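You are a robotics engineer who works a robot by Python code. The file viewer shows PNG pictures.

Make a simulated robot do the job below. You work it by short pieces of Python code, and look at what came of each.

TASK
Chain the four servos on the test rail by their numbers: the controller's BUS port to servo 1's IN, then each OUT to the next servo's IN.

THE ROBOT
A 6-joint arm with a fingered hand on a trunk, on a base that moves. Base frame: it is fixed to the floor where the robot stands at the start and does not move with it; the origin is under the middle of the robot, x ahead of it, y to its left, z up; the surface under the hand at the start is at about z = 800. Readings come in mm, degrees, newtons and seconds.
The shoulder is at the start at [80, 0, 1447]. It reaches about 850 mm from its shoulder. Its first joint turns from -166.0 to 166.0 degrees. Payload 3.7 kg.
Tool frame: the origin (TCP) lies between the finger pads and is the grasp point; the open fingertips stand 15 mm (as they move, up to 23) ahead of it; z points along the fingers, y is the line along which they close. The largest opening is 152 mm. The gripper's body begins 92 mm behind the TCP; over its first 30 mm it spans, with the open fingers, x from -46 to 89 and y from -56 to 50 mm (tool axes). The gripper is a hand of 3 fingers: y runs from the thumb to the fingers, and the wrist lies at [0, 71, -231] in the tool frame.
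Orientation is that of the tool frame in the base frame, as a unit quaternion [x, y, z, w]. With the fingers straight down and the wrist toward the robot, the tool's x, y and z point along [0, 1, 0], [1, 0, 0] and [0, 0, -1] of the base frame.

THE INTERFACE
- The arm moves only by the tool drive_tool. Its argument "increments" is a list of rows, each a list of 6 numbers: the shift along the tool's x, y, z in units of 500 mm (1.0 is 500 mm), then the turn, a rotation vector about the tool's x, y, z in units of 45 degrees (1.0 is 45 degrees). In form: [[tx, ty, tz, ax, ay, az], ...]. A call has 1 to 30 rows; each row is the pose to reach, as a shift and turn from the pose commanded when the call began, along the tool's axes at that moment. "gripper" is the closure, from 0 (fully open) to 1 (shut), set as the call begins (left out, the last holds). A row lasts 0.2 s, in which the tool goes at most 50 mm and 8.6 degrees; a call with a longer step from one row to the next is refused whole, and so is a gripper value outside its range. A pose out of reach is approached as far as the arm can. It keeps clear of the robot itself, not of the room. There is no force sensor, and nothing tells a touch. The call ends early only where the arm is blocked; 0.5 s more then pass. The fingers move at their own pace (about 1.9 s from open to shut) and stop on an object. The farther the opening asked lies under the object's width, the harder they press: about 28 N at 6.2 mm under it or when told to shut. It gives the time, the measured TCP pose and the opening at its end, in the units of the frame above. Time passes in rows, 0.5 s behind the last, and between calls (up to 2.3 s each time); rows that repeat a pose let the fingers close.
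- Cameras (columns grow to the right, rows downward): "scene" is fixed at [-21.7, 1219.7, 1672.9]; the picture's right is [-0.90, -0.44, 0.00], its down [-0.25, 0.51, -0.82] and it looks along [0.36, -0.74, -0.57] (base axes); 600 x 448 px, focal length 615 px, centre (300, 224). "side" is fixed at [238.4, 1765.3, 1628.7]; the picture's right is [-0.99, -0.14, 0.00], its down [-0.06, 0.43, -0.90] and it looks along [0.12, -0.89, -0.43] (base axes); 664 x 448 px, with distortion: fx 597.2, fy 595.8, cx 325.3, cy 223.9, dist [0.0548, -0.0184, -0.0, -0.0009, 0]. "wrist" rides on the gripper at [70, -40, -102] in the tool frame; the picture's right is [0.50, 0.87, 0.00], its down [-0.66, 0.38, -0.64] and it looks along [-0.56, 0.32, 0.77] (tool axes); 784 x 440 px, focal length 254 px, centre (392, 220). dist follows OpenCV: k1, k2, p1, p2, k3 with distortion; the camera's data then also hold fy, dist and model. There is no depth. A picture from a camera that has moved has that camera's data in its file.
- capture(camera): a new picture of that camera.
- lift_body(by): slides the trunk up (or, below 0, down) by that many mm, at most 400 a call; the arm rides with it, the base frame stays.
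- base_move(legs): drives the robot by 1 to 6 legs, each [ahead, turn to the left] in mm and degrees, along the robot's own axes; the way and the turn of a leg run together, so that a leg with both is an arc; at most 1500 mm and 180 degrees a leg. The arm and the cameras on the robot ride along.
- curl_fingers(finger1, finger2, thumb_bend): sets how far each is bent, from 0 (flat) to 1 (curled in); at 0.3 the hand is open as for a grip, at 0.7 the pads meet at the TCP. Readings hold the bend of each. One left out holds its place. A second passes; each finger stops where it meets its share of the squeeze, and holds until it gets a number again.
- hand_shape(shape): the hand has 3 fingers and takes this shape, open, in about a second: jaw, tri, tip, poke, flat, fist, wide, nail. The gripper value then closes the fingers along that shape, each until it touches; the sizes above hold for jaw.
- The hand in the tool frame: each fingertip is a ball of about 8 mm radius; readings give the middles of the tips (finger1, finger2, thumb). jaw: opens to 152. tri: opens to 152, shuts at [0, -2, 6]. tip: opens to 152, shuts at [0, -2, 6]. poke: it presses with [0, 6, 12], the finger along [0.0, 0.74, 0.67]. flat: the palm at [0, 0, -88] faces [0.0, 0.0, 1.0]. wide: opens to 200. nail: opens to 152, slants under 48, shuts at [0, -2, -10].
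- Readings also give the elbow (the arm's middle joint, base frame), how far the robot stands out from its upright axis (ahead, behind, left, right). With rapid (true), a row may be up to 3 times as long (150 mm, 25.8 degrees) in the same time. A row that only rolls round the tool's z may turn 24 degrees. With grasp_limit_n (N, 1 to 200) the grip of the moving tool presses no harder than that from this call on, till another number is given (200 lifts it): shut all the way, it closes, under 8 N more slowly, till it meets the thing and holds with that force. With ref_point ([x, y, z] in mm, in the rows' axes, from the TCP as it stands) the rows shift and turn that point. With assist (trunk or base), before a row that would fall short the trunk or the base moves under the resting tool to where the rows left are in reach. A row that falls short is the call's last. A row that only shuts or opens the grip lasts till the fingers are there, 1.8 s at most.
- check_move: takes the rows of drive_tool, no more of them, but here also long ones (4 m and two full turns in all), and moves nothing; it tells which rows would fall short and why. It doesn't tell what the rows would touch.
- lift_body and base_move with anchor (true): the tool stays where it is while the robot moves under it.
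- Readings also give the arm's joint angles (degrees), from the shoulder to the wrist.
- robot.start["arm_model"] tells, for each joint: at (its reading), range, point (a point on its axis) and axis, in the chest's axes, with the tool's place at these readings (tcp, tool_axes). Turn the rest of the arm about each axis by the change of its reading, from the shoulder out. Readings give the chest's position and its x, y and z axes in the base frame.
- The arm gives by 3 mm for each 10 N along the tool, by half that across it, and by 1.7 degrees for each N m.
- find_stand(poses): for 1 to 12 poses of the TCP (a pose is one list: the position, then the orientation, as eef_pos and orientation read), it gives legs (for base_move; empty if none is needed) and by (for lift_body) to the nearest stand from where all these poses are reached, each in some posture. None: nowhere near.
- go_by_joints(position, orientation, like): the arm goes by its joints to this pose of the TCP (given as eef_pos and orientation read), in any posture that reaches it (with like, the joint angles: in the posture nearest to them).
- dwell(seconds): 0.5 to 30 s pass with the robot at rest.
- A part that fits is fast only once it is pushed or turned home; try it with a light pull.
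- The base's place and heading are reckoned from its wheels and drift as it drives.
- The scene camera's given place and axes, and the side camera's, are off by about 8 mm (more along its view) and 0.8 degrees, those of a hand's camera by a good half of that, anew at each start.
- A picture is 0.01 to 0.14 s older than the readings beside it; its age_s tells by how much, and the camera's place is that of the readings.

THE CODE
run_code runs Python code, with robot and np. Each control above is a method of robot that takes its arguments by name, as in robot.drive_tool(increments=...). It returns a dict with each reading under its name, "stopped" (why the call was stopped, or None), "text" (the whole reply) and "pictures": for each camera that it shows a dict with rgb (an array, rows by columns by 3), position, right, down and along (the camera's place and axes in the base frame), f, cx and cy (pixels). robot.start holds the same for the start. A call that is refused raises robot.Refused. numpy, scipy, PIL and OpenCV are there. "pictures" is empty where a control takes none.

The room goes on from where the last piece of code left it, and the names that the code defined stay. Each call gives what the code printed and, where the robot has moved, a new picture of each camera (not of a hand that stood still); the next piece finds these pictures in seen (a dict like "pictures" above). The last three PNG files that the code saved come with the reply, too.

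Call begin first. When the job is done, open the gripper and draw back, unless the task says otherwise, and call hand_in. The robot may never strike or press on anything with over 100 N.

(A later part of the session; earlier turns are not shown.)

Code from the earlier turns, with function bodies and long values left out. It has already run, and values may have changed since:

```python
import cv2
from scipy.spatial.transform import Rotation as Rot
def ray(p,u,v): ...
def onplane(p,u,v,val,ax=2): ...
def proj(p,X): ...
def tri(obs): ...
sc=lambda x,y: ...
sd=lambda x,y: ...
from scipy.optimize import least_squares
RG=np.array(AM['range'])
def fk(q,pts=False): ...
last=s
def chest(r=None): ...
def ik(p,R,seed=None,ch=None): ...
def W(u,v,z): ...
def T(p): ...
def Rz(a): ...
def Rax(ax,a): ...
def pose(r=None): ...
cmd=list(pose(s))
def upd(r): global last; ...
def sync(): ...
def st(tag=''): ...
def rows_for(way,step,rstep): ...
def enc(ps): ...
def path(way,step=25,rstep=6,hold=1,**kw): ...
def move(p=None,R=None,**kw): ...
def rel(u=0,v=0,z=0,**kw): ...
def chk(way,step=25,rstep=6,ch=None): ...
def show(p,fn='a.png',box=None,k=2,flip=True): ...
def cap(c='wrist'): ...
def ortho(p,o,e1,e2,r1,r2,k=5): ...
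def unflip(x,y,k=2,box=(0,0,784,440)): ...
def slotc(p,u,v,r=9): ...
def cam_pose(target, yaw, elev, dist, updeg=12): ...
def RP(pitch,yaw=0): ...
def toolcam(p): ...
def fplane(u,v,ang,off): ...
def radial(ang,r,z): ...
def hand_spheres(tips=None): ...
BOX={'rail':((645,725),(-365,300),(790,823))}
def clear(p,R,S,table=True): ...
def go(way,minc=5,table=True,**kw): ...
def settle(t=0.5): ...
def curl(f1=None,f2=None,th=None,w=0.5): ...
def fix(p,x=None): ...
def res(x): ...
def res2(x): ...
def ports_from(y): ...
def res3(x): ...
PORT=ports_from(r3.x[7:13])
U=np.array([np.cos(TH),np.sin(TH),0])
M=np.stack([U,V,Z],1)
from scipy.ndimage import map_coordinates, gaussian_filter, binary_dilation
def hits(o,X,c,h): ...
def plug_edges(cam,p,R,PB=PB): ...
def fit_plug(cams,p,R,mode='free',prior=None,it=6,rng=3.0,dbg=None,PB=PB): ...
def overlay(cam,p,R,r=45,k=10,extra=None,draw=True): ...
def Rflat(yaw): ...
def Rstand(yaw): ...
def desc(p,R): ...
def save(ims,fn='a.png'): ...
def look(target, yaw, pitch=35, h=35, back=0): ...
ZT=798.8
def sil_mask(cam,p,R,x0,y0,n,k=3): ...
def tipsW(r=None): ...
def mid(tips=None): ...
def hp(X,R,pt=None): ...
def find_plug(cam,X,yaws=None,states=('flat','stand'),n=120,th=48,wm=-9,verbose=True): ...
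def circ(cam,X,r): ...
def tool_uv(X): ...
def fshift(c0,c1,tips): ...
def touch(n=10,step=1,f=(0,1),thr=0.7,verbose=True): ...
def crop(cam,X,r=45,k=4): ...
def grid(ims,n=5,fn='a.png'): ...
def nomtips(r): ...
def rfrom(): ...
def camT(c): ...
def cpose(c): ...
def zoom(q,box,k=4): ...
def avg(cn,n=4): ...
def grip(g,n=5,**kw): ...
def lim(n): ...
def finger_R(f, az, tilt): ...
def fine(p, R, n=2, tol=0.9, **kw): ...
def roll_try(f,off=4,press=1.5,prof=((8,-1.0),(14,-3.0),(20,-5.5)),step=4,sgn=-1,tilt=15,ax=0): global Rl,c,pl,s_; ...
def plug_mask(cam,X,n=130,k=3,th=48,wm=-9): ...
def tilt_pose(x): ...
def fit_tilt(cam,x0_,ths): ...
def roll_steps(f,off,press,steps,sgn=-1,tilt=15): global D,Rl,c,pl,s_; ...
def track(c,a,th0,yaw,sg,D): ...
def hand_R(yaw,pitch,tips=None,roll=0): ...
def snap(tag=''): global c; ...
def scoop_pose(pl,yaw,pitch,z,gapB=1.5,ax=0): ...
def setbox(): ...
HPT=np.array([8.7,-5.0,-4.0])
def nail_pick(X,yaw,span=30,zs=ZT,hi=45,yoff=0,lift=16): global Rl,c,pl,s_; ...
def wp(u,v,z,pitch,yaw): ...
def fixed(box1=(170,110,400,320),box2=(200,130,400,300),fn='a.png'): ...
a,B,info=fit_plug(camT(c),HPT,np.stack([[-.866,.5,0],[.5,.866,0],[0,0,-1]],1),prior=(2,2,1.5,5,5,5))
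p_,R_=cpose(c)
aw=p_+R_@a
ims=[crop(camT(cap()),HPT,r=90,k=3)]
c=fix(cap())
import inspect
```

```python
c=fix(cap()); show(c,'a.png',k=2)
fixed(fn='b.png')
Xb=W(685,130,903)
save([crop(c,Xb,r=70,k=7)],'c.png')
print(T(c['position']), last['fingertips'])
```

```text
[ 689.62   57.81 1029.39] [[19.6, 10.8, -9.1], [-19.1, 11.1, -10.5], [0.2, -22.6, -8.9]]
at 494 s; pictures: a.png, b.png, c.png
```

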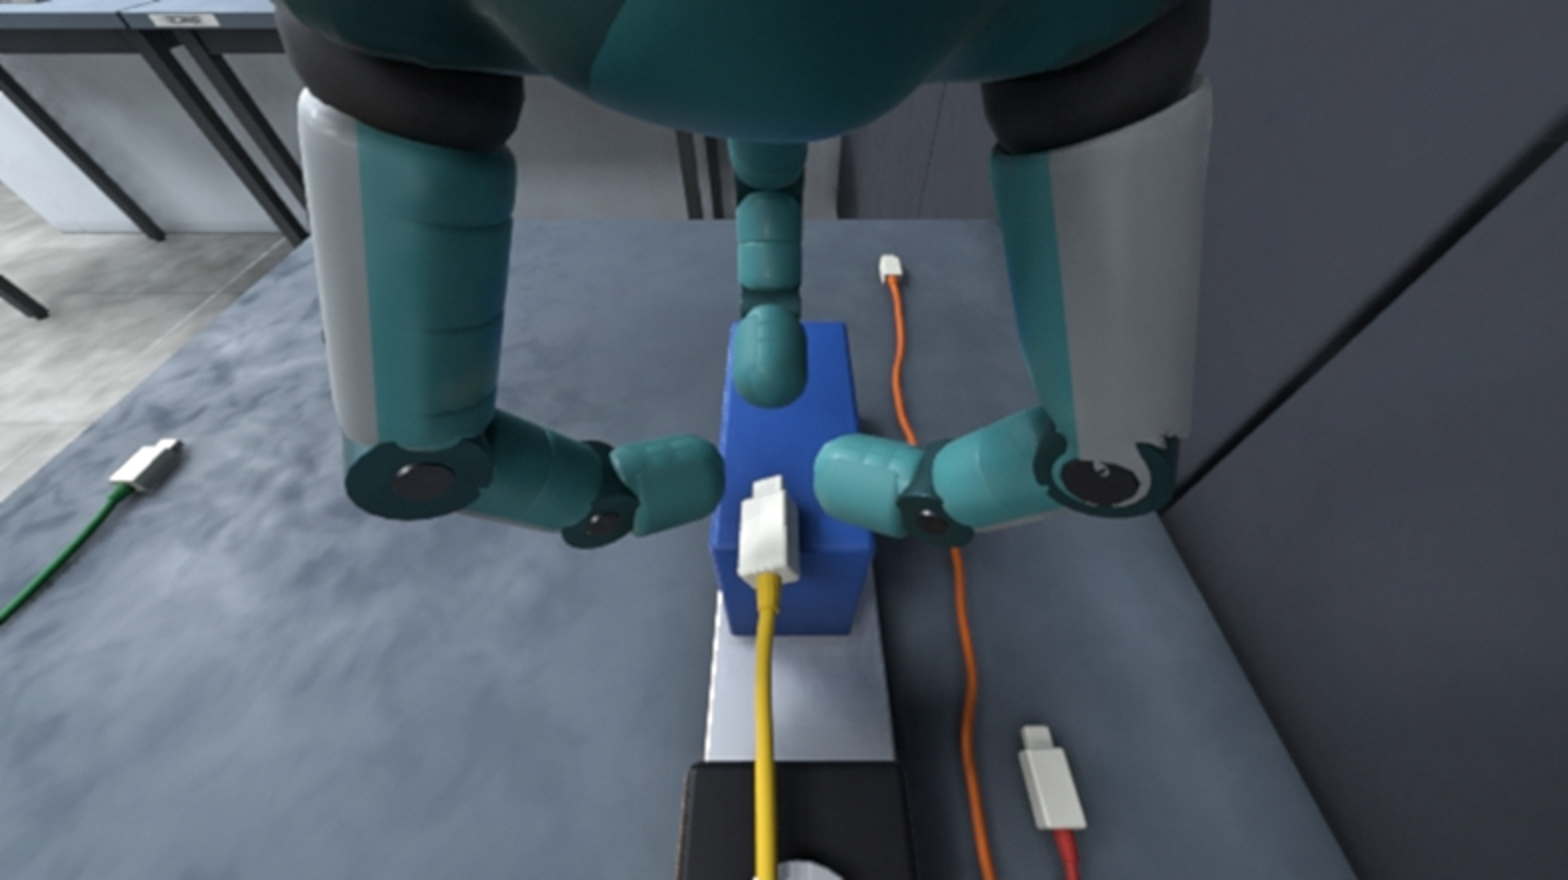

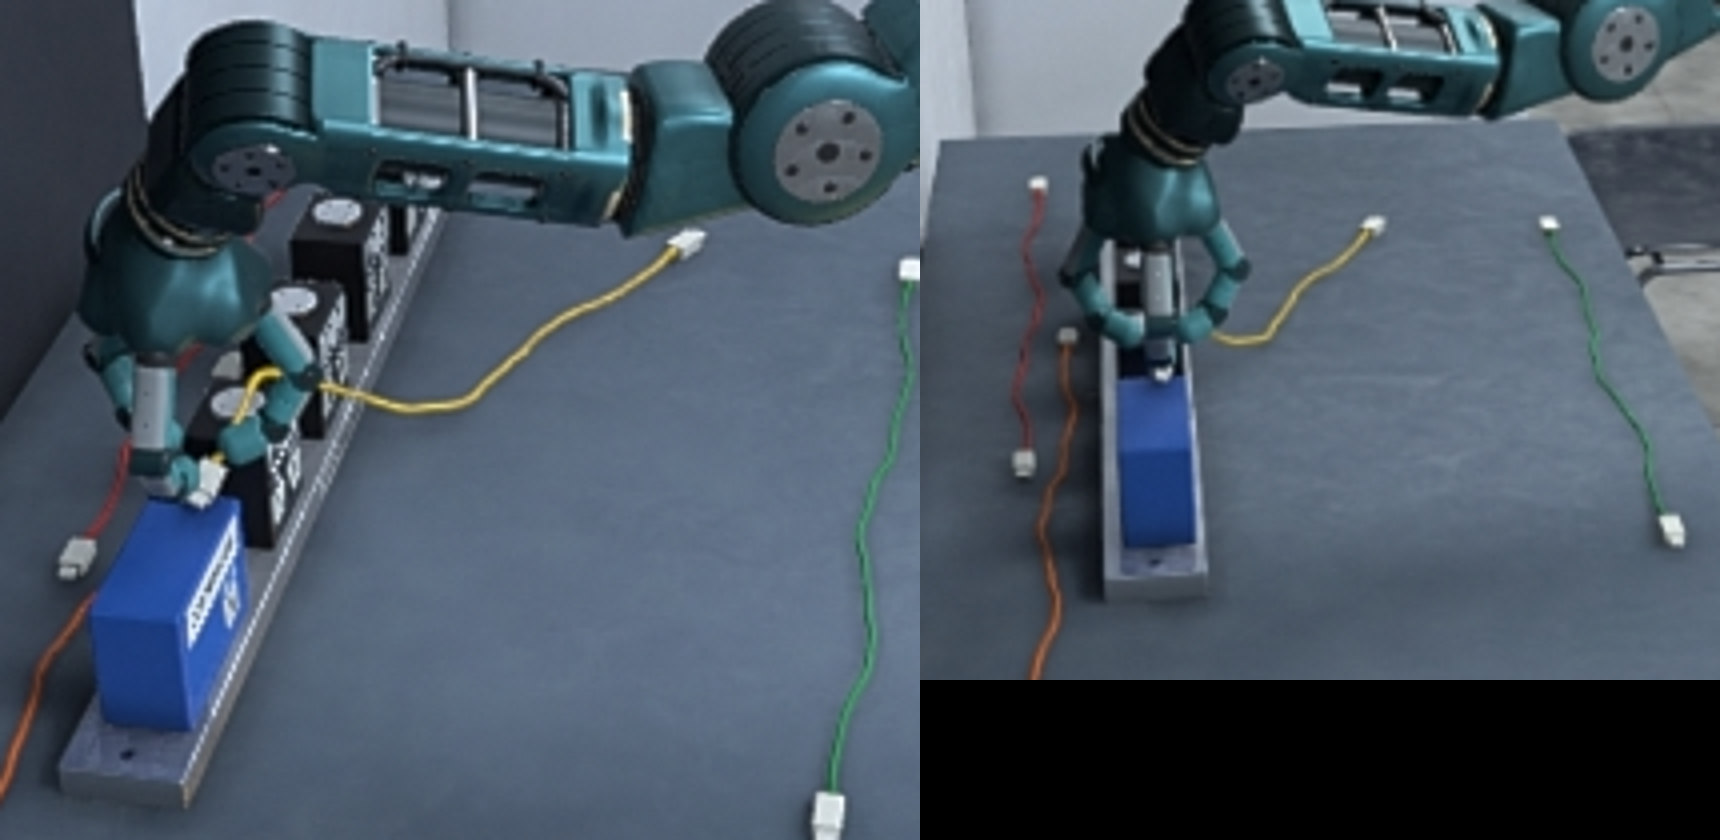

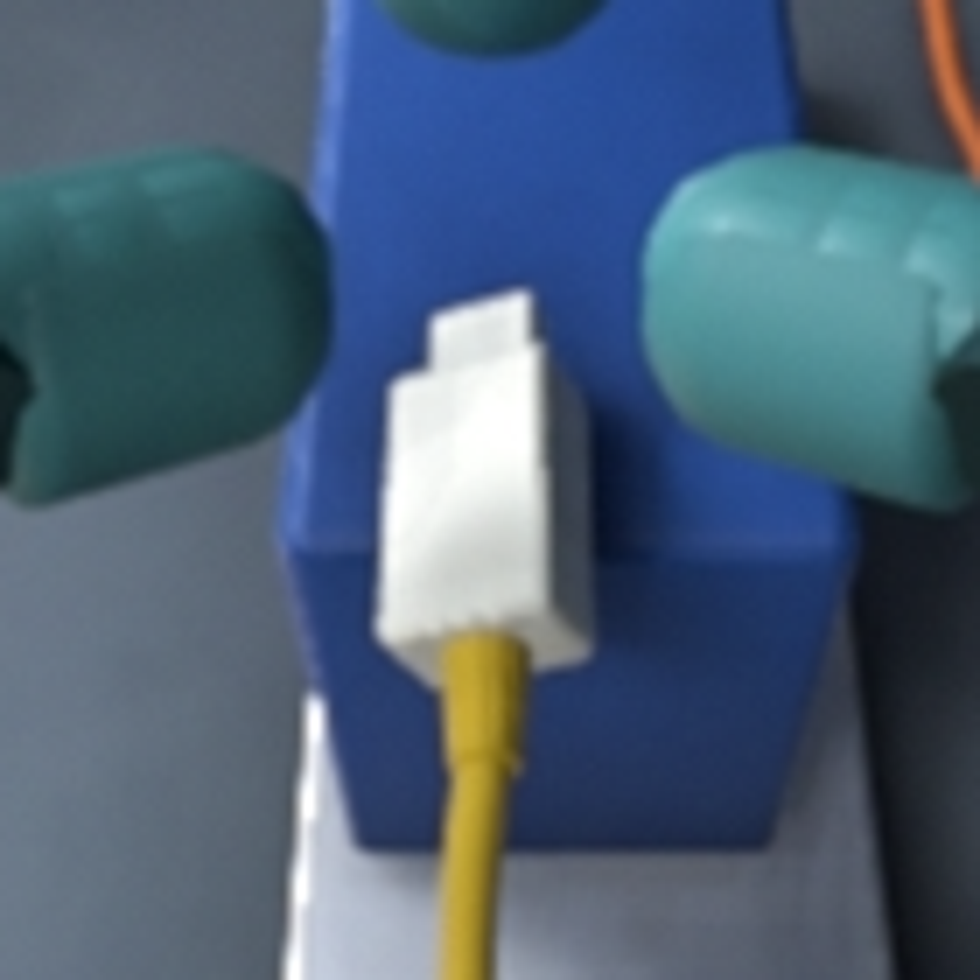

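```python
src=inspect.getsource(fit_plug).replace("G.append((g,sat))","sat=np.where(im[...,2]>1.4*im[...,1],0,sat); G.append((g,sat))")
exec(src)
def uncrop(cam,X,r,k,x,y):
    u,v=proj(cam,X)[0]; return int(u)-r+(2*r*k-x)/k, int(v)-r+(2*r*k-y)/k
def pnp(cam,pts,uv,p,R):
    pts=np.array(pts,float);uv=np.array(uv,float)
    f=lambda x:(proj(cam,pts@(R@Rot.from_rotvec(x[3:]).as_matrix()).T+p+x[:3])-uv).ravel()
    r=least_squares(f,np.zeros(6)); print('pnp rms',np.sqrt(np.mean(r.fun**2)).round(2))
    return p+r.x[:3],R@Rot.from_rotvec(r.x[3:]).as_matrix()
P3=[(-12,7,5),(-12,-7,5),(12,7,5),(12,-7,5),(-12,7,-5),(-12,-7,-5),(20,4.9,2.45),(20,-4.9,2.45)]
UV=[uncrop(c,Xb,70,7,*q) for q in [(378,630),(549,603),(388,380),(541,340),(435,690),(592,655),(430,316),(530,288)]]
pb,Rb=pnp(c,P3,UV,Xb,Rflat(90)@Rax([1,0,0],-30)); print(desc(pb,Rb))
pb,Rb,inf=fit_plug(c,pb,Rb); print(desc(pb,Rb),inf)
b=np.array(BOX['ctl']); top=np.array([W(b[0,i],b[1,j],896) for i,j in((0,0),(0,1),(1,1),(1,0))])
save([overlay(c,pb,Rb,r=60,k=8,extra=[top])])
tn=np.array([radial(30,15,-10),radial(150,15,-10),radial(-90,15,-10)])
for ch_z in (1250,1150,1350):
  cc,CC=chest(); cc=cc.copy(); cc[2]=ch_z
  for roll in (-100,-80,-55,0,30,45,55,70):
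    for pit in (0,30):
        R=hand_R(90,pit,tn,roll); p=Xb-R@mid(tn)
        best=min((ik(p,R,s,(cc,CC)) for s in (last['joint angles'],)),key=lambda x:x[1])
        print(ch_z,roll,pit,'e',round(best[1],1),best[0].round(0),'wrist',T(p+R@[0,71,-231]).round(0))
```

```text
pnp rms 0.31
(array([685.27, 130.38, 898.45]), array([ 90.65,  -1.93, -21.71]))
(array([685.48, 127.28, 903.72]), array([ 90.32,  -3.66, -23.02])) {'n': 38, 'rms': 0.15, 'sd': array([0.28, 0.2 , 0.41, 0.75, 0.55, 0.34])}
1250 -100 0 e 15.2 [ -41.   39.    0.   14. -145.  -89.    3.] wrist [478. 173. 804.]
1250 -100 30 e 23.0 [ -26.   22.    0.   50.    2.   55. -148.] wrist [486.  57. 805.]
1250 -80 0 e 0.0 [ -43.   24.    0.   57. -127.  -57.  -28.] wrist [457. 173. 881.]
1250 -80 30 e 0.0 [ -27.   18.    0.   67.    9.   29. -151.] wrist [465.  57. 879.]
1250 -55 0 e 0.0 [-42.  25.   0.  78. -79. -46. -83.] wrist [469. 173. 979.]
1250 -55 30 e 0.0 [ -27.   19.    0.   86.  -17.  -17. -122.] wrist [475.  57. 975.]
1250 0 0 e 0.0 [ -35.   61.    0.   38.  -31.  -73. -128.] wrist [ 624.  173. 1124.]
1250 0 30 e 0.0 [ -24.   52.    0.   55.    2.  -73. -133.] wrist [ 624.   57. 1116.]
1250 30 0 e 62.0 [ -32.   74.    0.   14.  -20.  -74. -134.] wrist [ 742.  173. 1125.]
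1250 30 30 e 45.8 [ -22.   73.    0.   14.    4.  -72. -130.] wrist [ 738.   57. 1118.]
1250 45 0 e 99.2 [ -31.   74.    0.   14.  -16.  -80. -138.] wrist [ 798.  173. 1103.]
1250 45 30 e 82.2 [ -22.   73.    0.   14.    6.  -79. -127.] wrist [ 792.   57. 1097.]
1250 55 0 e 124.4 [ -30.   74.    0.   14.  -14.  -84. -140.] wrist [ 831.  173. 1080.]
1250 55 30 e 106.2 [ -21.   72.    0.   14.    7.  -84. -124.] wrist [ 824.   57. 1075.]
1250 70 0 e 162.4 [ -29.   74.    0.   14.  -11.  -89. -142.] wrist [ 872.  173. 1036.]
1250 70 30 e 141.4 [ -20.   72.    0.   14.   11.  -91. -120.] wrist [ 864.   57. 1034.]
1150 -100 0 e 0.0 [ -41.   27.    0.   57. -141.  -67.  -16.] wrist [478. 173. 804.]
1150 -100 30 e 0.0 [ -26.   21.    0.   68.    3.   45. -148.] wrist [486.  57. 805.]
1150 -80 0 e 0.0 [ -43.   23.    0.   82. -110.  -46.  -54.] wrist [457. 173. 881.]
1150 -80 30 e 1.3 [ -27.   17.    0.   90.   29.    8. -172.] wrist [465.  57. 879.]
1150 -55 0 e 0.0 [ -42.   29.    0.   93.  -63.  -53. -107.] wrist [469. 173. 979.]
1150 -55 30 e 0.0 [ -27.   24.    0.  101.   -9.  -36. -132.] wrist [475.  57. 975.]
1150 0 0 e 0.0 [ -35.   67.    0.   48.  -29.  -86. -136.] wrist [ 624.  173. 1124.]
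1150 0 30 e 0.0 [ -24.   59.    0.   63.    1.  -88. -132.] wrist [ 624.   57. 1116.]
1150 30 0 e 55.5 [ -32.   83.    0.   14.  -20.  -84. -138.] wrist [ 742.  173. 1125.]
1150 30 30 e 38.0 [ -22.   82.    0.   14.    5.  -82. -130.] wrist [ 738.   57. 1118.]
1150 45 0 e 92.8 [ -31.   83.    0.   14.  -16.  -89. -141.] wrist [ 798.  173. 1103.]
1150 45 30 e 74.0 [ -21.   81.    0.   14.    7.  -89. -126.] wrist [ 792.   57. 1097.]
1150 55 0 e 117.9 [ -30.   82.    0.   14.  -14.  -93. -142.] wrist [ 831.  173. 1080.]
1150 55 30 e 97.6 [ -20.   80.    0.   14.    9.  -94. -124.] wrist [ 824.   57. 1075.]
1150 70 0 e 155.4 [ -29.   82.    0.   14.  -10.  -99. -144.] wrist [ 872.  173. 1036.]
1150 70 30 e 131.6 [ -19.   79.    0.   13.   13. -101. -119.] wrist [ 864.   57. 1034.]
1350 -100 0 e 63.8 [ -40.   35.    0.   14. -144.  -83.    6.] wrist [478. 173. 804.]
1350 -100 30 e 64.8 [ -26.   23.    0.   40.    2.   55. -149.] wrist [486.  57. 805.]
1350 -80 0 e 18.8 [ -42.   37.    0.   14. -137.  -74.   -3.] wrist [457. 173. 881.]
1350 -80 30 e 9.5 [ -27.   28.    0.   29.    5.   55. -147.] wrist [465.  57. 879.]
1350 -55 0 e 0.0 [ -42.   27.    0.   52. -102.  -46.  -50.] wrist [469. 173. 979.]
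1350 -55 30 e 1.5 [ -26.   20.    0.   62.   34.    8. -172.] wrist [475.  57. 975.]
1350 0 0 e 11.0 [ -35.   62.    0.   14.  -38.  -52. -113.] wrist [ 624.  173. 1124.]
1350 0 30 e 0.0 [ -24.   53.    0.   31.    2.  -50. -133.] wrist [ 624.   57. 1116.]
1350 30 0 e 78.4 [ -32.   65.    0.   14.  -22.  -63. -130.] wrist [ 742.  173. 1125.]
1350 30 30 e 63.8 [ -23.   64.    0.   14.    3.  -60. -129.] wrist [ 738.   57. 1118.]
1350 45 0 e 114.9 [ -31.   66.    0.   14.  -17.  -69. -135.] wrist [ 798.  173. 1103.]
1350 45 30 e 99.7 [ -22.   64.    0.   14.    5.  -67. -126.] wrist [ 792.   57. 1097.]
1350 55 0 e 139.8 [ -30.   66.    0.   14.  -14.  -73. -137.] wrist [ 831.  173. 1080.]
1350 55 30 e 123.6 [ -21.   64.    0.   14.    6.  -72. -124.] wrist [ 824.   57. 1075.]
1350 70 0 e 177.8 [ -29.   66.    0.   14.  -11.  -78. -140.] wrist [ 872.  173. 1036.]
1350 70 30 e 159.3 [ -20.   64.    0.   14.    8.  -80. -120.] wrist [ 864.   57. 1034.]
at 494 s; pictures: a.png
```

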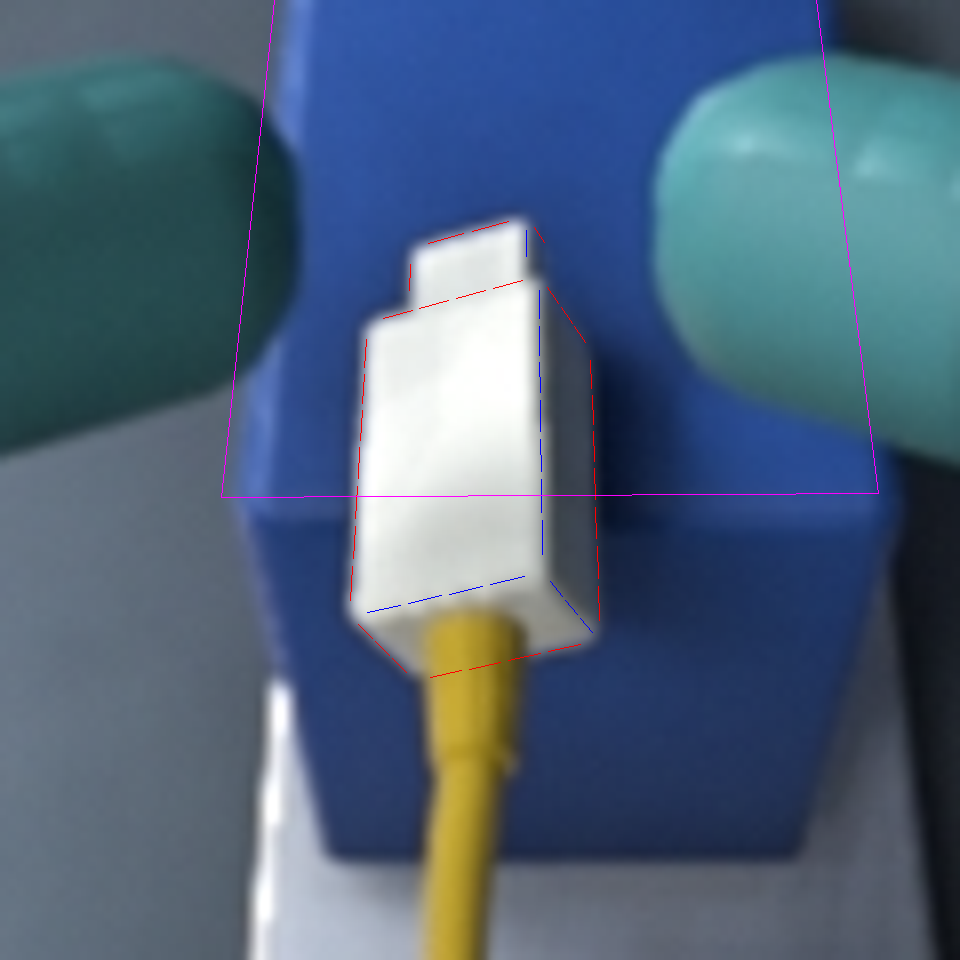

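```python
for x,y in [(330,860),(795,860)]:
    print(T(onplane(c,*uncrop(c,pb,60,8,x,y),822)))
for x,y in [(245,520),(890,520)]:
    print(T(onplane(c,*uncrop(c,pb,60,8,x,y),894)))
def clear_all(p,R,S):
    C=(S[:,:3]@R.T+p)@M; o={'table':float(np.min(C[:,2]-S[:,3]-ZT))}
    for n,b in BOX.items():
        b=np.array(b); d=np.linalg.norm(np.maximum(0,np.maximum(b[:,0]-C,C-b[:,1])),axis=1)-S[:,3]; o[n]=float(d.min())
    return {k:round(v,1) for k,v in o.items() if v<25}
for u,v in [(685,119),(685,116),(685,111),(676,116),(676,111)]:
  for pit in (15,25,35):
    R=hand_R(90,pit,nomtips(15),-82); p,_=hp(W(u,v,900),R,mid(nomtips(15)))
    print(u,v,pit,clear_all(p,R,hand_spheres(nomtips(15))),clear_all(p,R,hand_spheres(nomtips(24))),round(ik(p,R)[1],1),ik(p,R)[0].round(0))
print(RG)
```

```text
[668.45 129.   822.  ]
[715.26 128.76 822.  ]
[668.04 129.01 894.  ]
[715.45 128.74 894.  ]
685 119 15 {'s3': 14.8, 'ctl': 2.8} {'s3': 11.4, 'ctl': 7.1} 0.0 [ -34.   15.    0.   70. -143.  -40.   -7.]
685 119 25 {'table': 24.7, 's3': 8.0, 'ctl': 2.8} {'table': 24.7, 's3': 5.8, 'h3': 24.7, 'ctl': 6.8} 0.0 [ -28.   15.    0.   71. -163.  -32.   18.]
685 119 35 {'table': 22.8, 's3': 1.3, 'h3': 19.9, 's1': 23.7, 'ctl': 2.8} {'table': 22.8, 'rail': 23.6, 's3': -1.4, 'h3': 17.6, 's1': 23.7, 'ctl': 6.5} 0.0 [ -21.   16.    0.   68.   -9.   32. -131.]
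685 116 15 {'s3': 12.0, 'ctl': 5.8} {'s3': 8.8, 'ctl': 10.1} 0.0 [ -33.   15.    0.   70. -143.  -39.   -6.]
685 116 25 {'table': 24.7, 's3': 6.0, 'ctl': 5.8} {'table': 24.7, 's3': 3.6, 'h3': 22.5, 'ctl': 9.8} 0.0 [ -27.   14.    0.   71. -164.  -32.   19.]
685 116 35 {'table': 22.8, 's3': -0.7, 'h3': 18.3, 's1': 22.0, 'ctl': 5.8} {'table': 22.8, 'rail': 23.6, 's3': -2.8, 'h3': 15.5, 's1': 22.0, 'ctl': 9.5} 0.0 [ -21.   16.    0.   68.  -10.   33. -130.]
685 111 15 {'s3': 7.6, 'ctl': 10.8} {'s3': 4.7, 'h3': 23.9, 'ctl': 15.1} 0.0 [ -33.   15.    0.   70. -144.  -39.   -5.]
685 111 25 {'table': 24.7, 's3': 2.6, 'h3': 21.6, 'ctl': 10.8} {'table': 24.7, 's3': -0.8, 'h3': 18.5, 'ctl': 14.8} 0.0 [ -26.   14.    0.   71.   15.   32. -159.]
685 111 35 {'table': 22.8, 's3': -2.8, 'h3': 14.9, 's1': 19.4, 'ctl': 10.8} {'table': 22.8, 'rail': 23.6, 's3': -5.5, 'h3': 12.5, 's1': 19.4, 'ctl': 14.5} 0.0 [ -20.   16.    0.   68.  -11.   33. -129.]
676 116 15 {'s3': 17.0, 'ctl': 5.8} {'s3': 13.5, 'ctl': 10.1} 0.0 [ -34.   13.    0.   72. -142.  -39.   -7.]
676 116 25 {'table': 24.7, 's3': 11.9, 'ctl': 5.8} {'table': 24.7, 's3': 9.1, 'ctl': 9.8} 0.0 [ -27.   13.    0.   73. -163.  -31.   18.]
676 116 35 {'table': 22.8, 's3': 6.8, 'ctl': 5.8} {'table': 22.8, 's3': 3.6, 'h3': 22.8, 'ctl': 9.5} 0.0 [ -21.   14.    0.   70.  -10.   32. -130.]
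676 111 15 {'s3': 12.7, 'ctl': 10.8} {'s3': 9.1, 'ctl': 15.1} 0.0 [ -33.   13.    0.   73. -143.  -38.   -7.]
676 111 25 {'table': 24.7, 's3': 8.5, 'ctl': 10.8} {'table': 24.7, 's3': 5.6, 'h3': 24.6, 'ctl': 14.8} 0.0 [ -27.   13.    0.   73.   16.   31. -160.]
676 111 35 {'table': 22.8, 's3': 3.3, 'h3': 22.3, 'ctl': 10.8} {'table': 22.8, 's3': 0.7, 'h3': 19.2, 'ctl': 14.5} 0.0 [ -20.   14.    0.   71.  -11.   32. -129.]
[[-164.  164.]
 [ -66.  124.]
 [   0.    0.]
 [   2.  147.]
 [-164.  164.]
 [-115.   55.]
 [-172.  172.]]
at 494 s; pictures: none, as the robot has not moved
```

```python
BOX['ctl']=((666.5,715.5),(128.9,238),(800,896))
p,R=wp(685.5,127.3,902,0,90)
go([(p+W(0,0,8),R),(p,R)],table=False,minc=0,step=6); settle()
ims=[crop(fix(cap()),pb,r=70,k=4)]
grip(1.0,6,grasp_limit_n=5); print(last['opening'])
rel(z=3,hold=1)
rel(u=-6,v=-14,step=5,hold=1); rel(v=8,step=4,hold=1); rel(z=-3,hold=1); settle()
c=fix(cap()); ims.append(crop(c,pb,r=70,k=4)); st()
grip(0.82,6); rel(z=24,step=8,hold=1); settle()
c=fix(cap()); ims.append(crop(c,pb,r=70,k=4)); save(ims,'b.png')
p1,R1,inf=fit_plug(c,pb+W(-6,-6,0),Rb,rng=5); print(desc(p1,R1),inf)
save([overlay(c,p1,R1,r=60,k=8)])
```

```text
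16.1
 t 503.1 T [677.93 131.15 900.1 ] err [-1.59 -0.18  2.1 ] rerr [0.21 0.09 0.06] open 15.5 q [ -34.7   58.8    0.    45.2  -29.7  -77.2 -131.1] chest [-0.2, 0.1, 1250.3]
(array([679.28, 121.61, 903.77]), array([ 92.25,  -3.97, -21.31])) {'n': 37, 'rms': 0.14, 'sd': array([0.32, 0.19, 0.46, 0.73, 0.58, 0.32])}
at 507 s; pictures: scene, wrist, side, b.png, a.png
```

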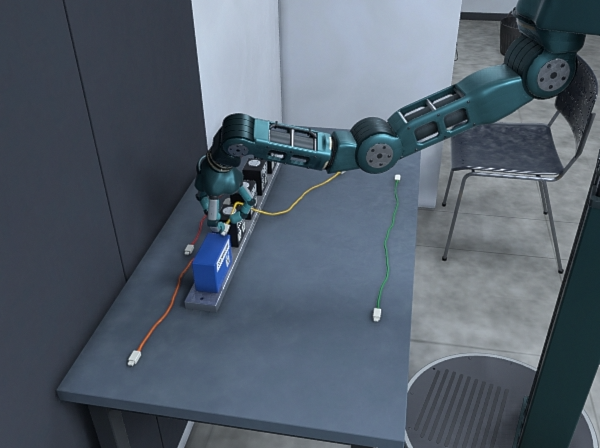

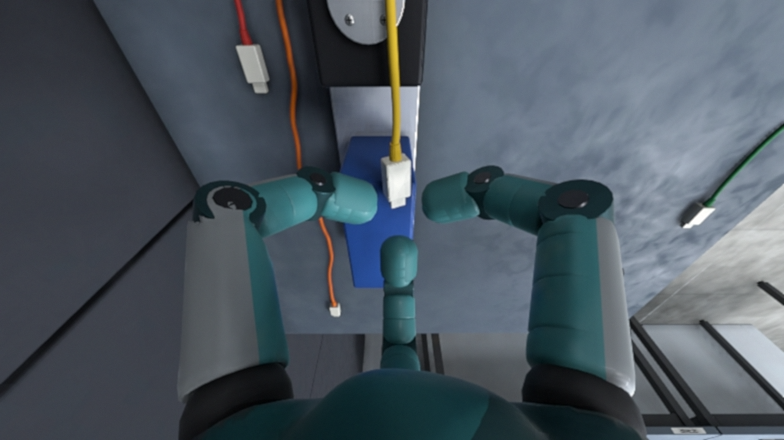

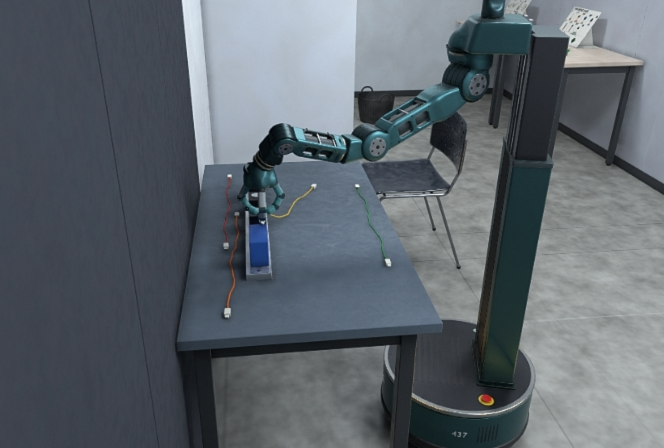

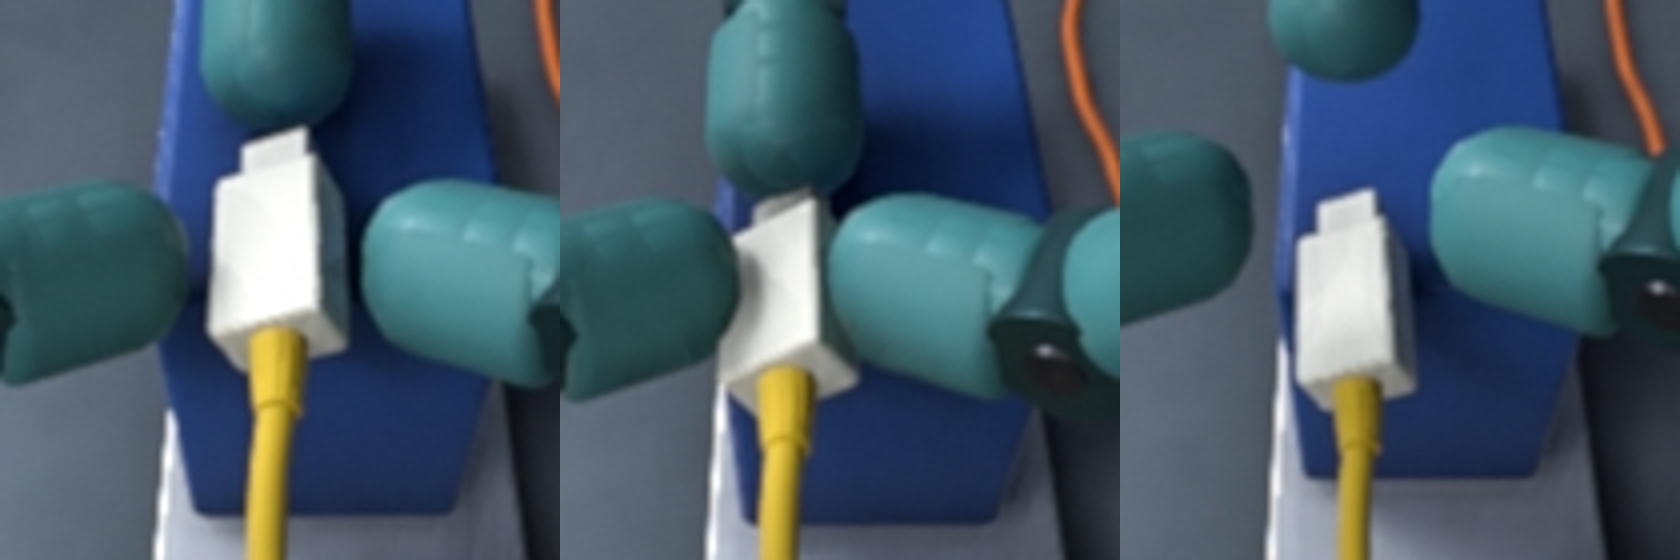

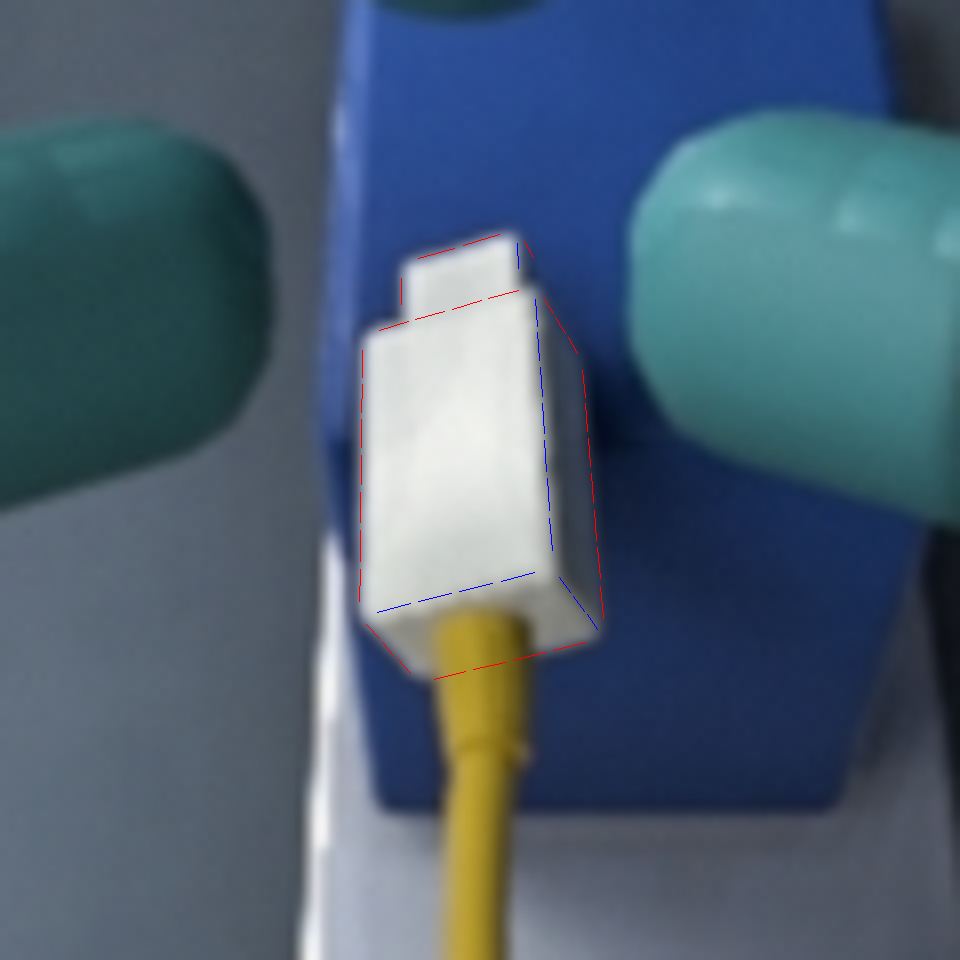

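```python
pb,Rb=p1,R1
def chz(z):
    cc,CC=chest(); cc=cc.copy(); cc[2]=z; return cc,CC
tn=nomtips(15)
for z in (1250,1200,1150):
  for pit in (20,25,30):
    q=np.array(last['joint angles']); out=[]
    for pt,ro in [(0,0),(0,-20),(0,-40),(0,-60),(0,-82),(pit/2,-82),(pit,-82)]:
        R=hand_R(92,pt,tn,ro); p,_=hp(W(679.5,116,900),R,mid(tn)); q,e=ik(p,R,q,chz(z))
    print(z,pit,round(e,1),q.round(0))
for n in ('bus','3in','3out'):
  for pit in (18,22,26,30):
    R=hand_R(0,pit,tn,0); p,_=hp(PORT[n]-17.5*U,R,mid(tn)); q,e=ik(p,R,[0,40,0,50,0,-50,-120])
    print(n,pit,clear_all(p,R,hand_spheres(tn)),round(e,1),q.round(0))
```

```text
1250 20 0.0 [ -29.   13.    0.   73. -156.  -33.   10.]
1250 25 5.0 [ -27.   13.    0.   73. -164.  -30.   20.]
1250 30 19.5 [ -27.   13.    0.   75. -164.  -28.   22.]
1200 20 0.0 [ -29.   12.    0.   85. -146.  -23.   -2.]
1200 25 0.0 [ -26.   13.    0.   85. -163.  -20.   18.]
1200 30 13.5 [ -26.   12.    0.   86. -164.  -17.   22.]
1150 20 0.0 [ -29.   13.    0.   95. -124.  -15.  -25.]
1150 25 0.0 [ -26.   13.    0.   94. -145.  -10.    0.]
1150 30 7.5 [ -24.   13.    0.   95. -164.   -8.   22.]
bus 18 {'rail': 16.2, 'ctl': 9.5} 5.0 [-40.  68.   0.  14. -29. -99. -30.]
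bus 22 {'rail': 16.2, 'ctl': 9.5} 0.0 [ -40.   61.    0.   30.  -31. -105.  -33.]
bus 26 {'rail': 16.2, 'ctl': 9.5} 0.0 [ -41.   54.    0.   43.  -33. -107.  -34.]
bus 30 {'rail': 16.2, 'ctl': 9.5} 0.0 [ -42.   50.    0.   51.  -35. -108.  -33.]
3in 18 {'rail': 16.2, 's3': 9.5, 'h3': 16.1} 0.0 [ -31.   53.    0.   46.  -34. -110.  -48.]
3in 22 {'rail': 16.2, 's3': 9.5, 'h3': 18.6} 0.0 [ -31.   49.    0.   55.  -35. -111.  -48.]
3in 26 {'rail': 16.2, 's3': 9.5, 'h3': 20.9} 0.0 [ -31.   45.    0.   62.  -36. -110.  -48.]
3in 30 {'rail': 16.2, 's3': 9.5, 'h3': 21.5} 0.0 [ -32.   42.    0.   68.  -37. -109.  -47.]
3out 18 {'rail': 16.2, 's3': 9.5, 'h3': 16.4} 0.0 [ -27.   51.    0.   51.  -35. -110.  -53.]
3out 22 {'rail': 16.2, 's3': 9.5, 'h3': 18.9} 0.0 [ -28.   47.    0.   59.  -35. -110.  -53.]
3out 26 {'rail': 16.2, 's3': 9.5, 'h3': 21.2} 0.0 [ -28.   43.    0.   65.  -36. -110.  -52.]
3out 30 {'rail': 16.2, 's3': 9.5, 'h3': 21.5} 0.0 [ -28.   40.    0.   71.  -37. -108.  -51.]
at 507 s; pictures: none, as the robot has not moved
```

```python
def cmask(cam,col):
    h=cv2.cvtColor(cam['rgb'],cv2.COLOR_RGB2HSV).astype(int); H,S_,V_=h[...,0]*2,h[...,1],h[...,2]
    m={'y':(H>40)&(H<68),'g':(H>115)&(H<160),'o':(H>10)&(H<36),'r':(H<9)|(H>340)}[col]
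    return m&(S_>(70 if col!='g' else 110))&(V_>50)
def trace(cams,col,zr=(797,1000),step=4):
    from scipy.ndimage import distance_transform_edt as edt, maximum_filter
    ms=[cmask(c,col) for c in cams]; D=[edt(~m)-0.5*edt(m) for m in ms]
    out=[]
    for i,c0 in enumerate(cams):
        d=edt(ms[i]); ys,xs=np.nonzero((d>0)&(d>=maximum_filter(d,3)))
        for x,y in list(zip(xs,ys))[::step]:
            o,r=ray(c0,x+.5,y+.5)
            if r[2]>-0.05: continue
            zz=np.arange(zr[0],min(zr[1],o[2]-40),1.0); X=o+((zz-o[2])/r[2])[:,None]*r; sc=np.zeros(len(X)); n=np.zeros(len(X))
            for j,c1 in enumerate(cams):
                if j==i: continue
                uv=proj(c1,X)-.5; ok=(uv[:,0]>1)&(uv[:,0]<782)&(uv[:,1]>1)&(uv[:,1]<438)
                v=map_coordinates(D[j],[uv[:,1],uv[:,0]],order=1,mode='nearest'); sc+=np.where(ok,np.minimum(v,3),1.5); n+=ok&(v<1)
            k=np.argmin(sc)
            if n[k]>=2: out.append(T(X[k]))
    return np.array(out)
views=[]
go([(W(670,130,975),cmd[1])])
for u,v in [(660,30),(590,30),(590,-60),(650,-70)]:
    go([(W(u,v,975),cmd[1])]); settle(); views.append(fix(cap()))
cb=trace(views,'y')
for v0 in range(110,-200,-15):
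    s=cb[(cb[:,1]>v0-7.5)&(cb[:,1]<=v0+7.5)]
    if len(s): print(v0,len(s),np.median(s,0).round(0))
grid([v['rgb'][::-1,::-1] for v in views],2)
```

```text
110 3 [679. 105. 905.]
95 7 [680.  95. 903.]
80 2 [677.  76. 908.]
65 1 [679.  58. 908.]
50 10 [681.  48. 906.]
35 9 [683.  34. 903.]
20 10 [684.  20. 902.]
5 8 [685.  10. 898.]
-25 8 [672. -27. 864.]
-40 14 [663. -40. 854.]
-55 14 [654. -54. 837.]
at 515 s; pictures: scene, wrist, side, a.png
```

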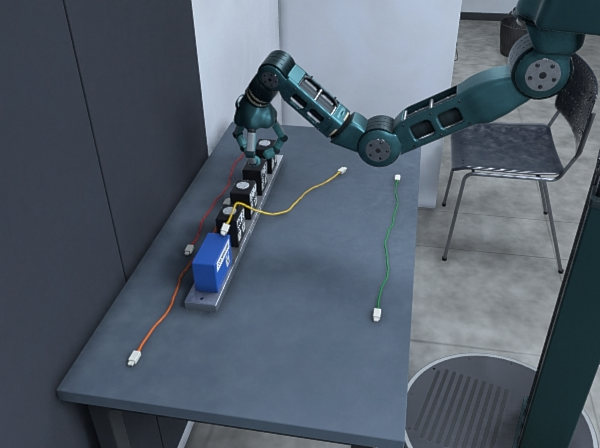

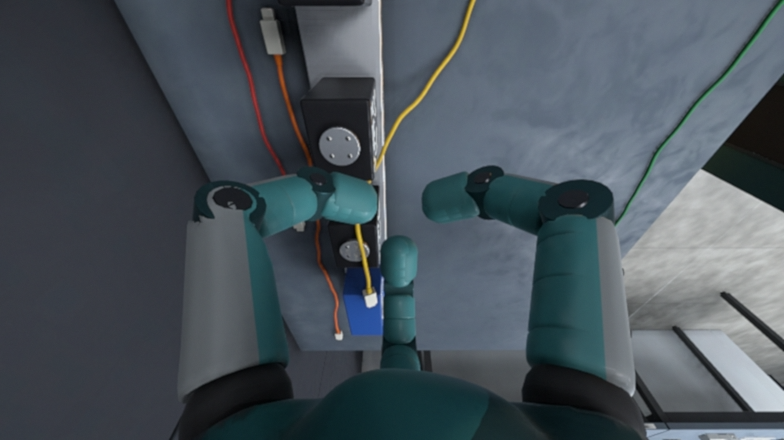

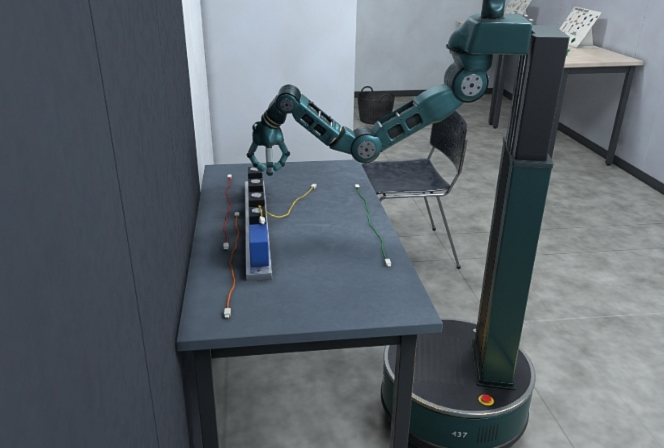

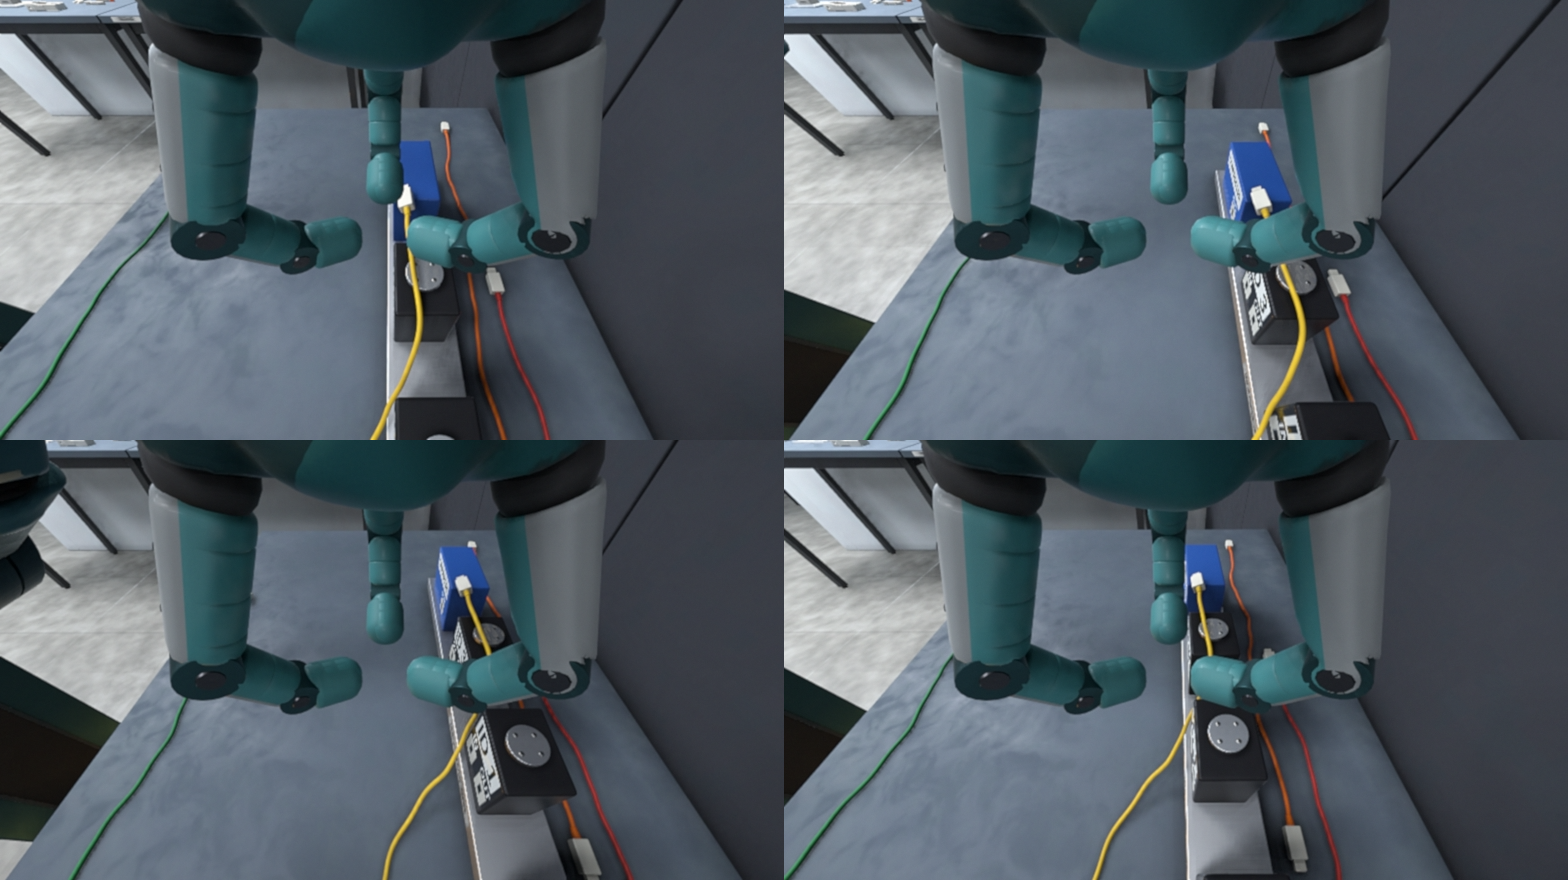

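```python
go([(W(600,116,975),cmd[1])])
lim(200); curl(0.6,0.0,0.6); curl(0.6,0.0,0.6)
tn=nomtips(15); MN=mid(tn)
def GP(u,v,z,yaw,pit,roll): 
    R=hand_R(yaw,pit,tn,roll); return hp(W(u,v,z),R,MN)
way=[GP(610,116,950,92,0,-30),GP(620,116,925,92,5,-60),GP(630,110,905,92,10,-80),GP(635,100,903,92,22,-82)]
chk(way); go(way); settle(); st()
c=fix(cap()); show(c,'a.png',k=2); fixed(fn='b.png')
```

```text
bend [0.6, 0.26, 0.6] tips [[23.1, 14.5, 6.1], [-78.1, 45.0, -2.6], [0.1, -27.7, 5.9]]
bend [0.6, 0.04, 0.6] tips [[23.1, 14.5, 6.1], [-97.7, 57.3, -12.2], [0.1, -27.7, 5.9]]
chk worst 0.0 margin 3.4 end [ -26.92    4.77    0.     84.57 -160.57  -28.22   15.21]
 t 525.8 T [628.21 103.58 903.7 ] err [ 1.66 -0.83 -0.47] rerr [ 0.09  0.26 -0.11] open 32.2 q [ -27.     4.9    0.    85.  -159.8  -27.7   14.4] chest [0.0, 0.1, 1250.3]
at 526 s; pictures: scene, wrist, side, a.png, b.png
```

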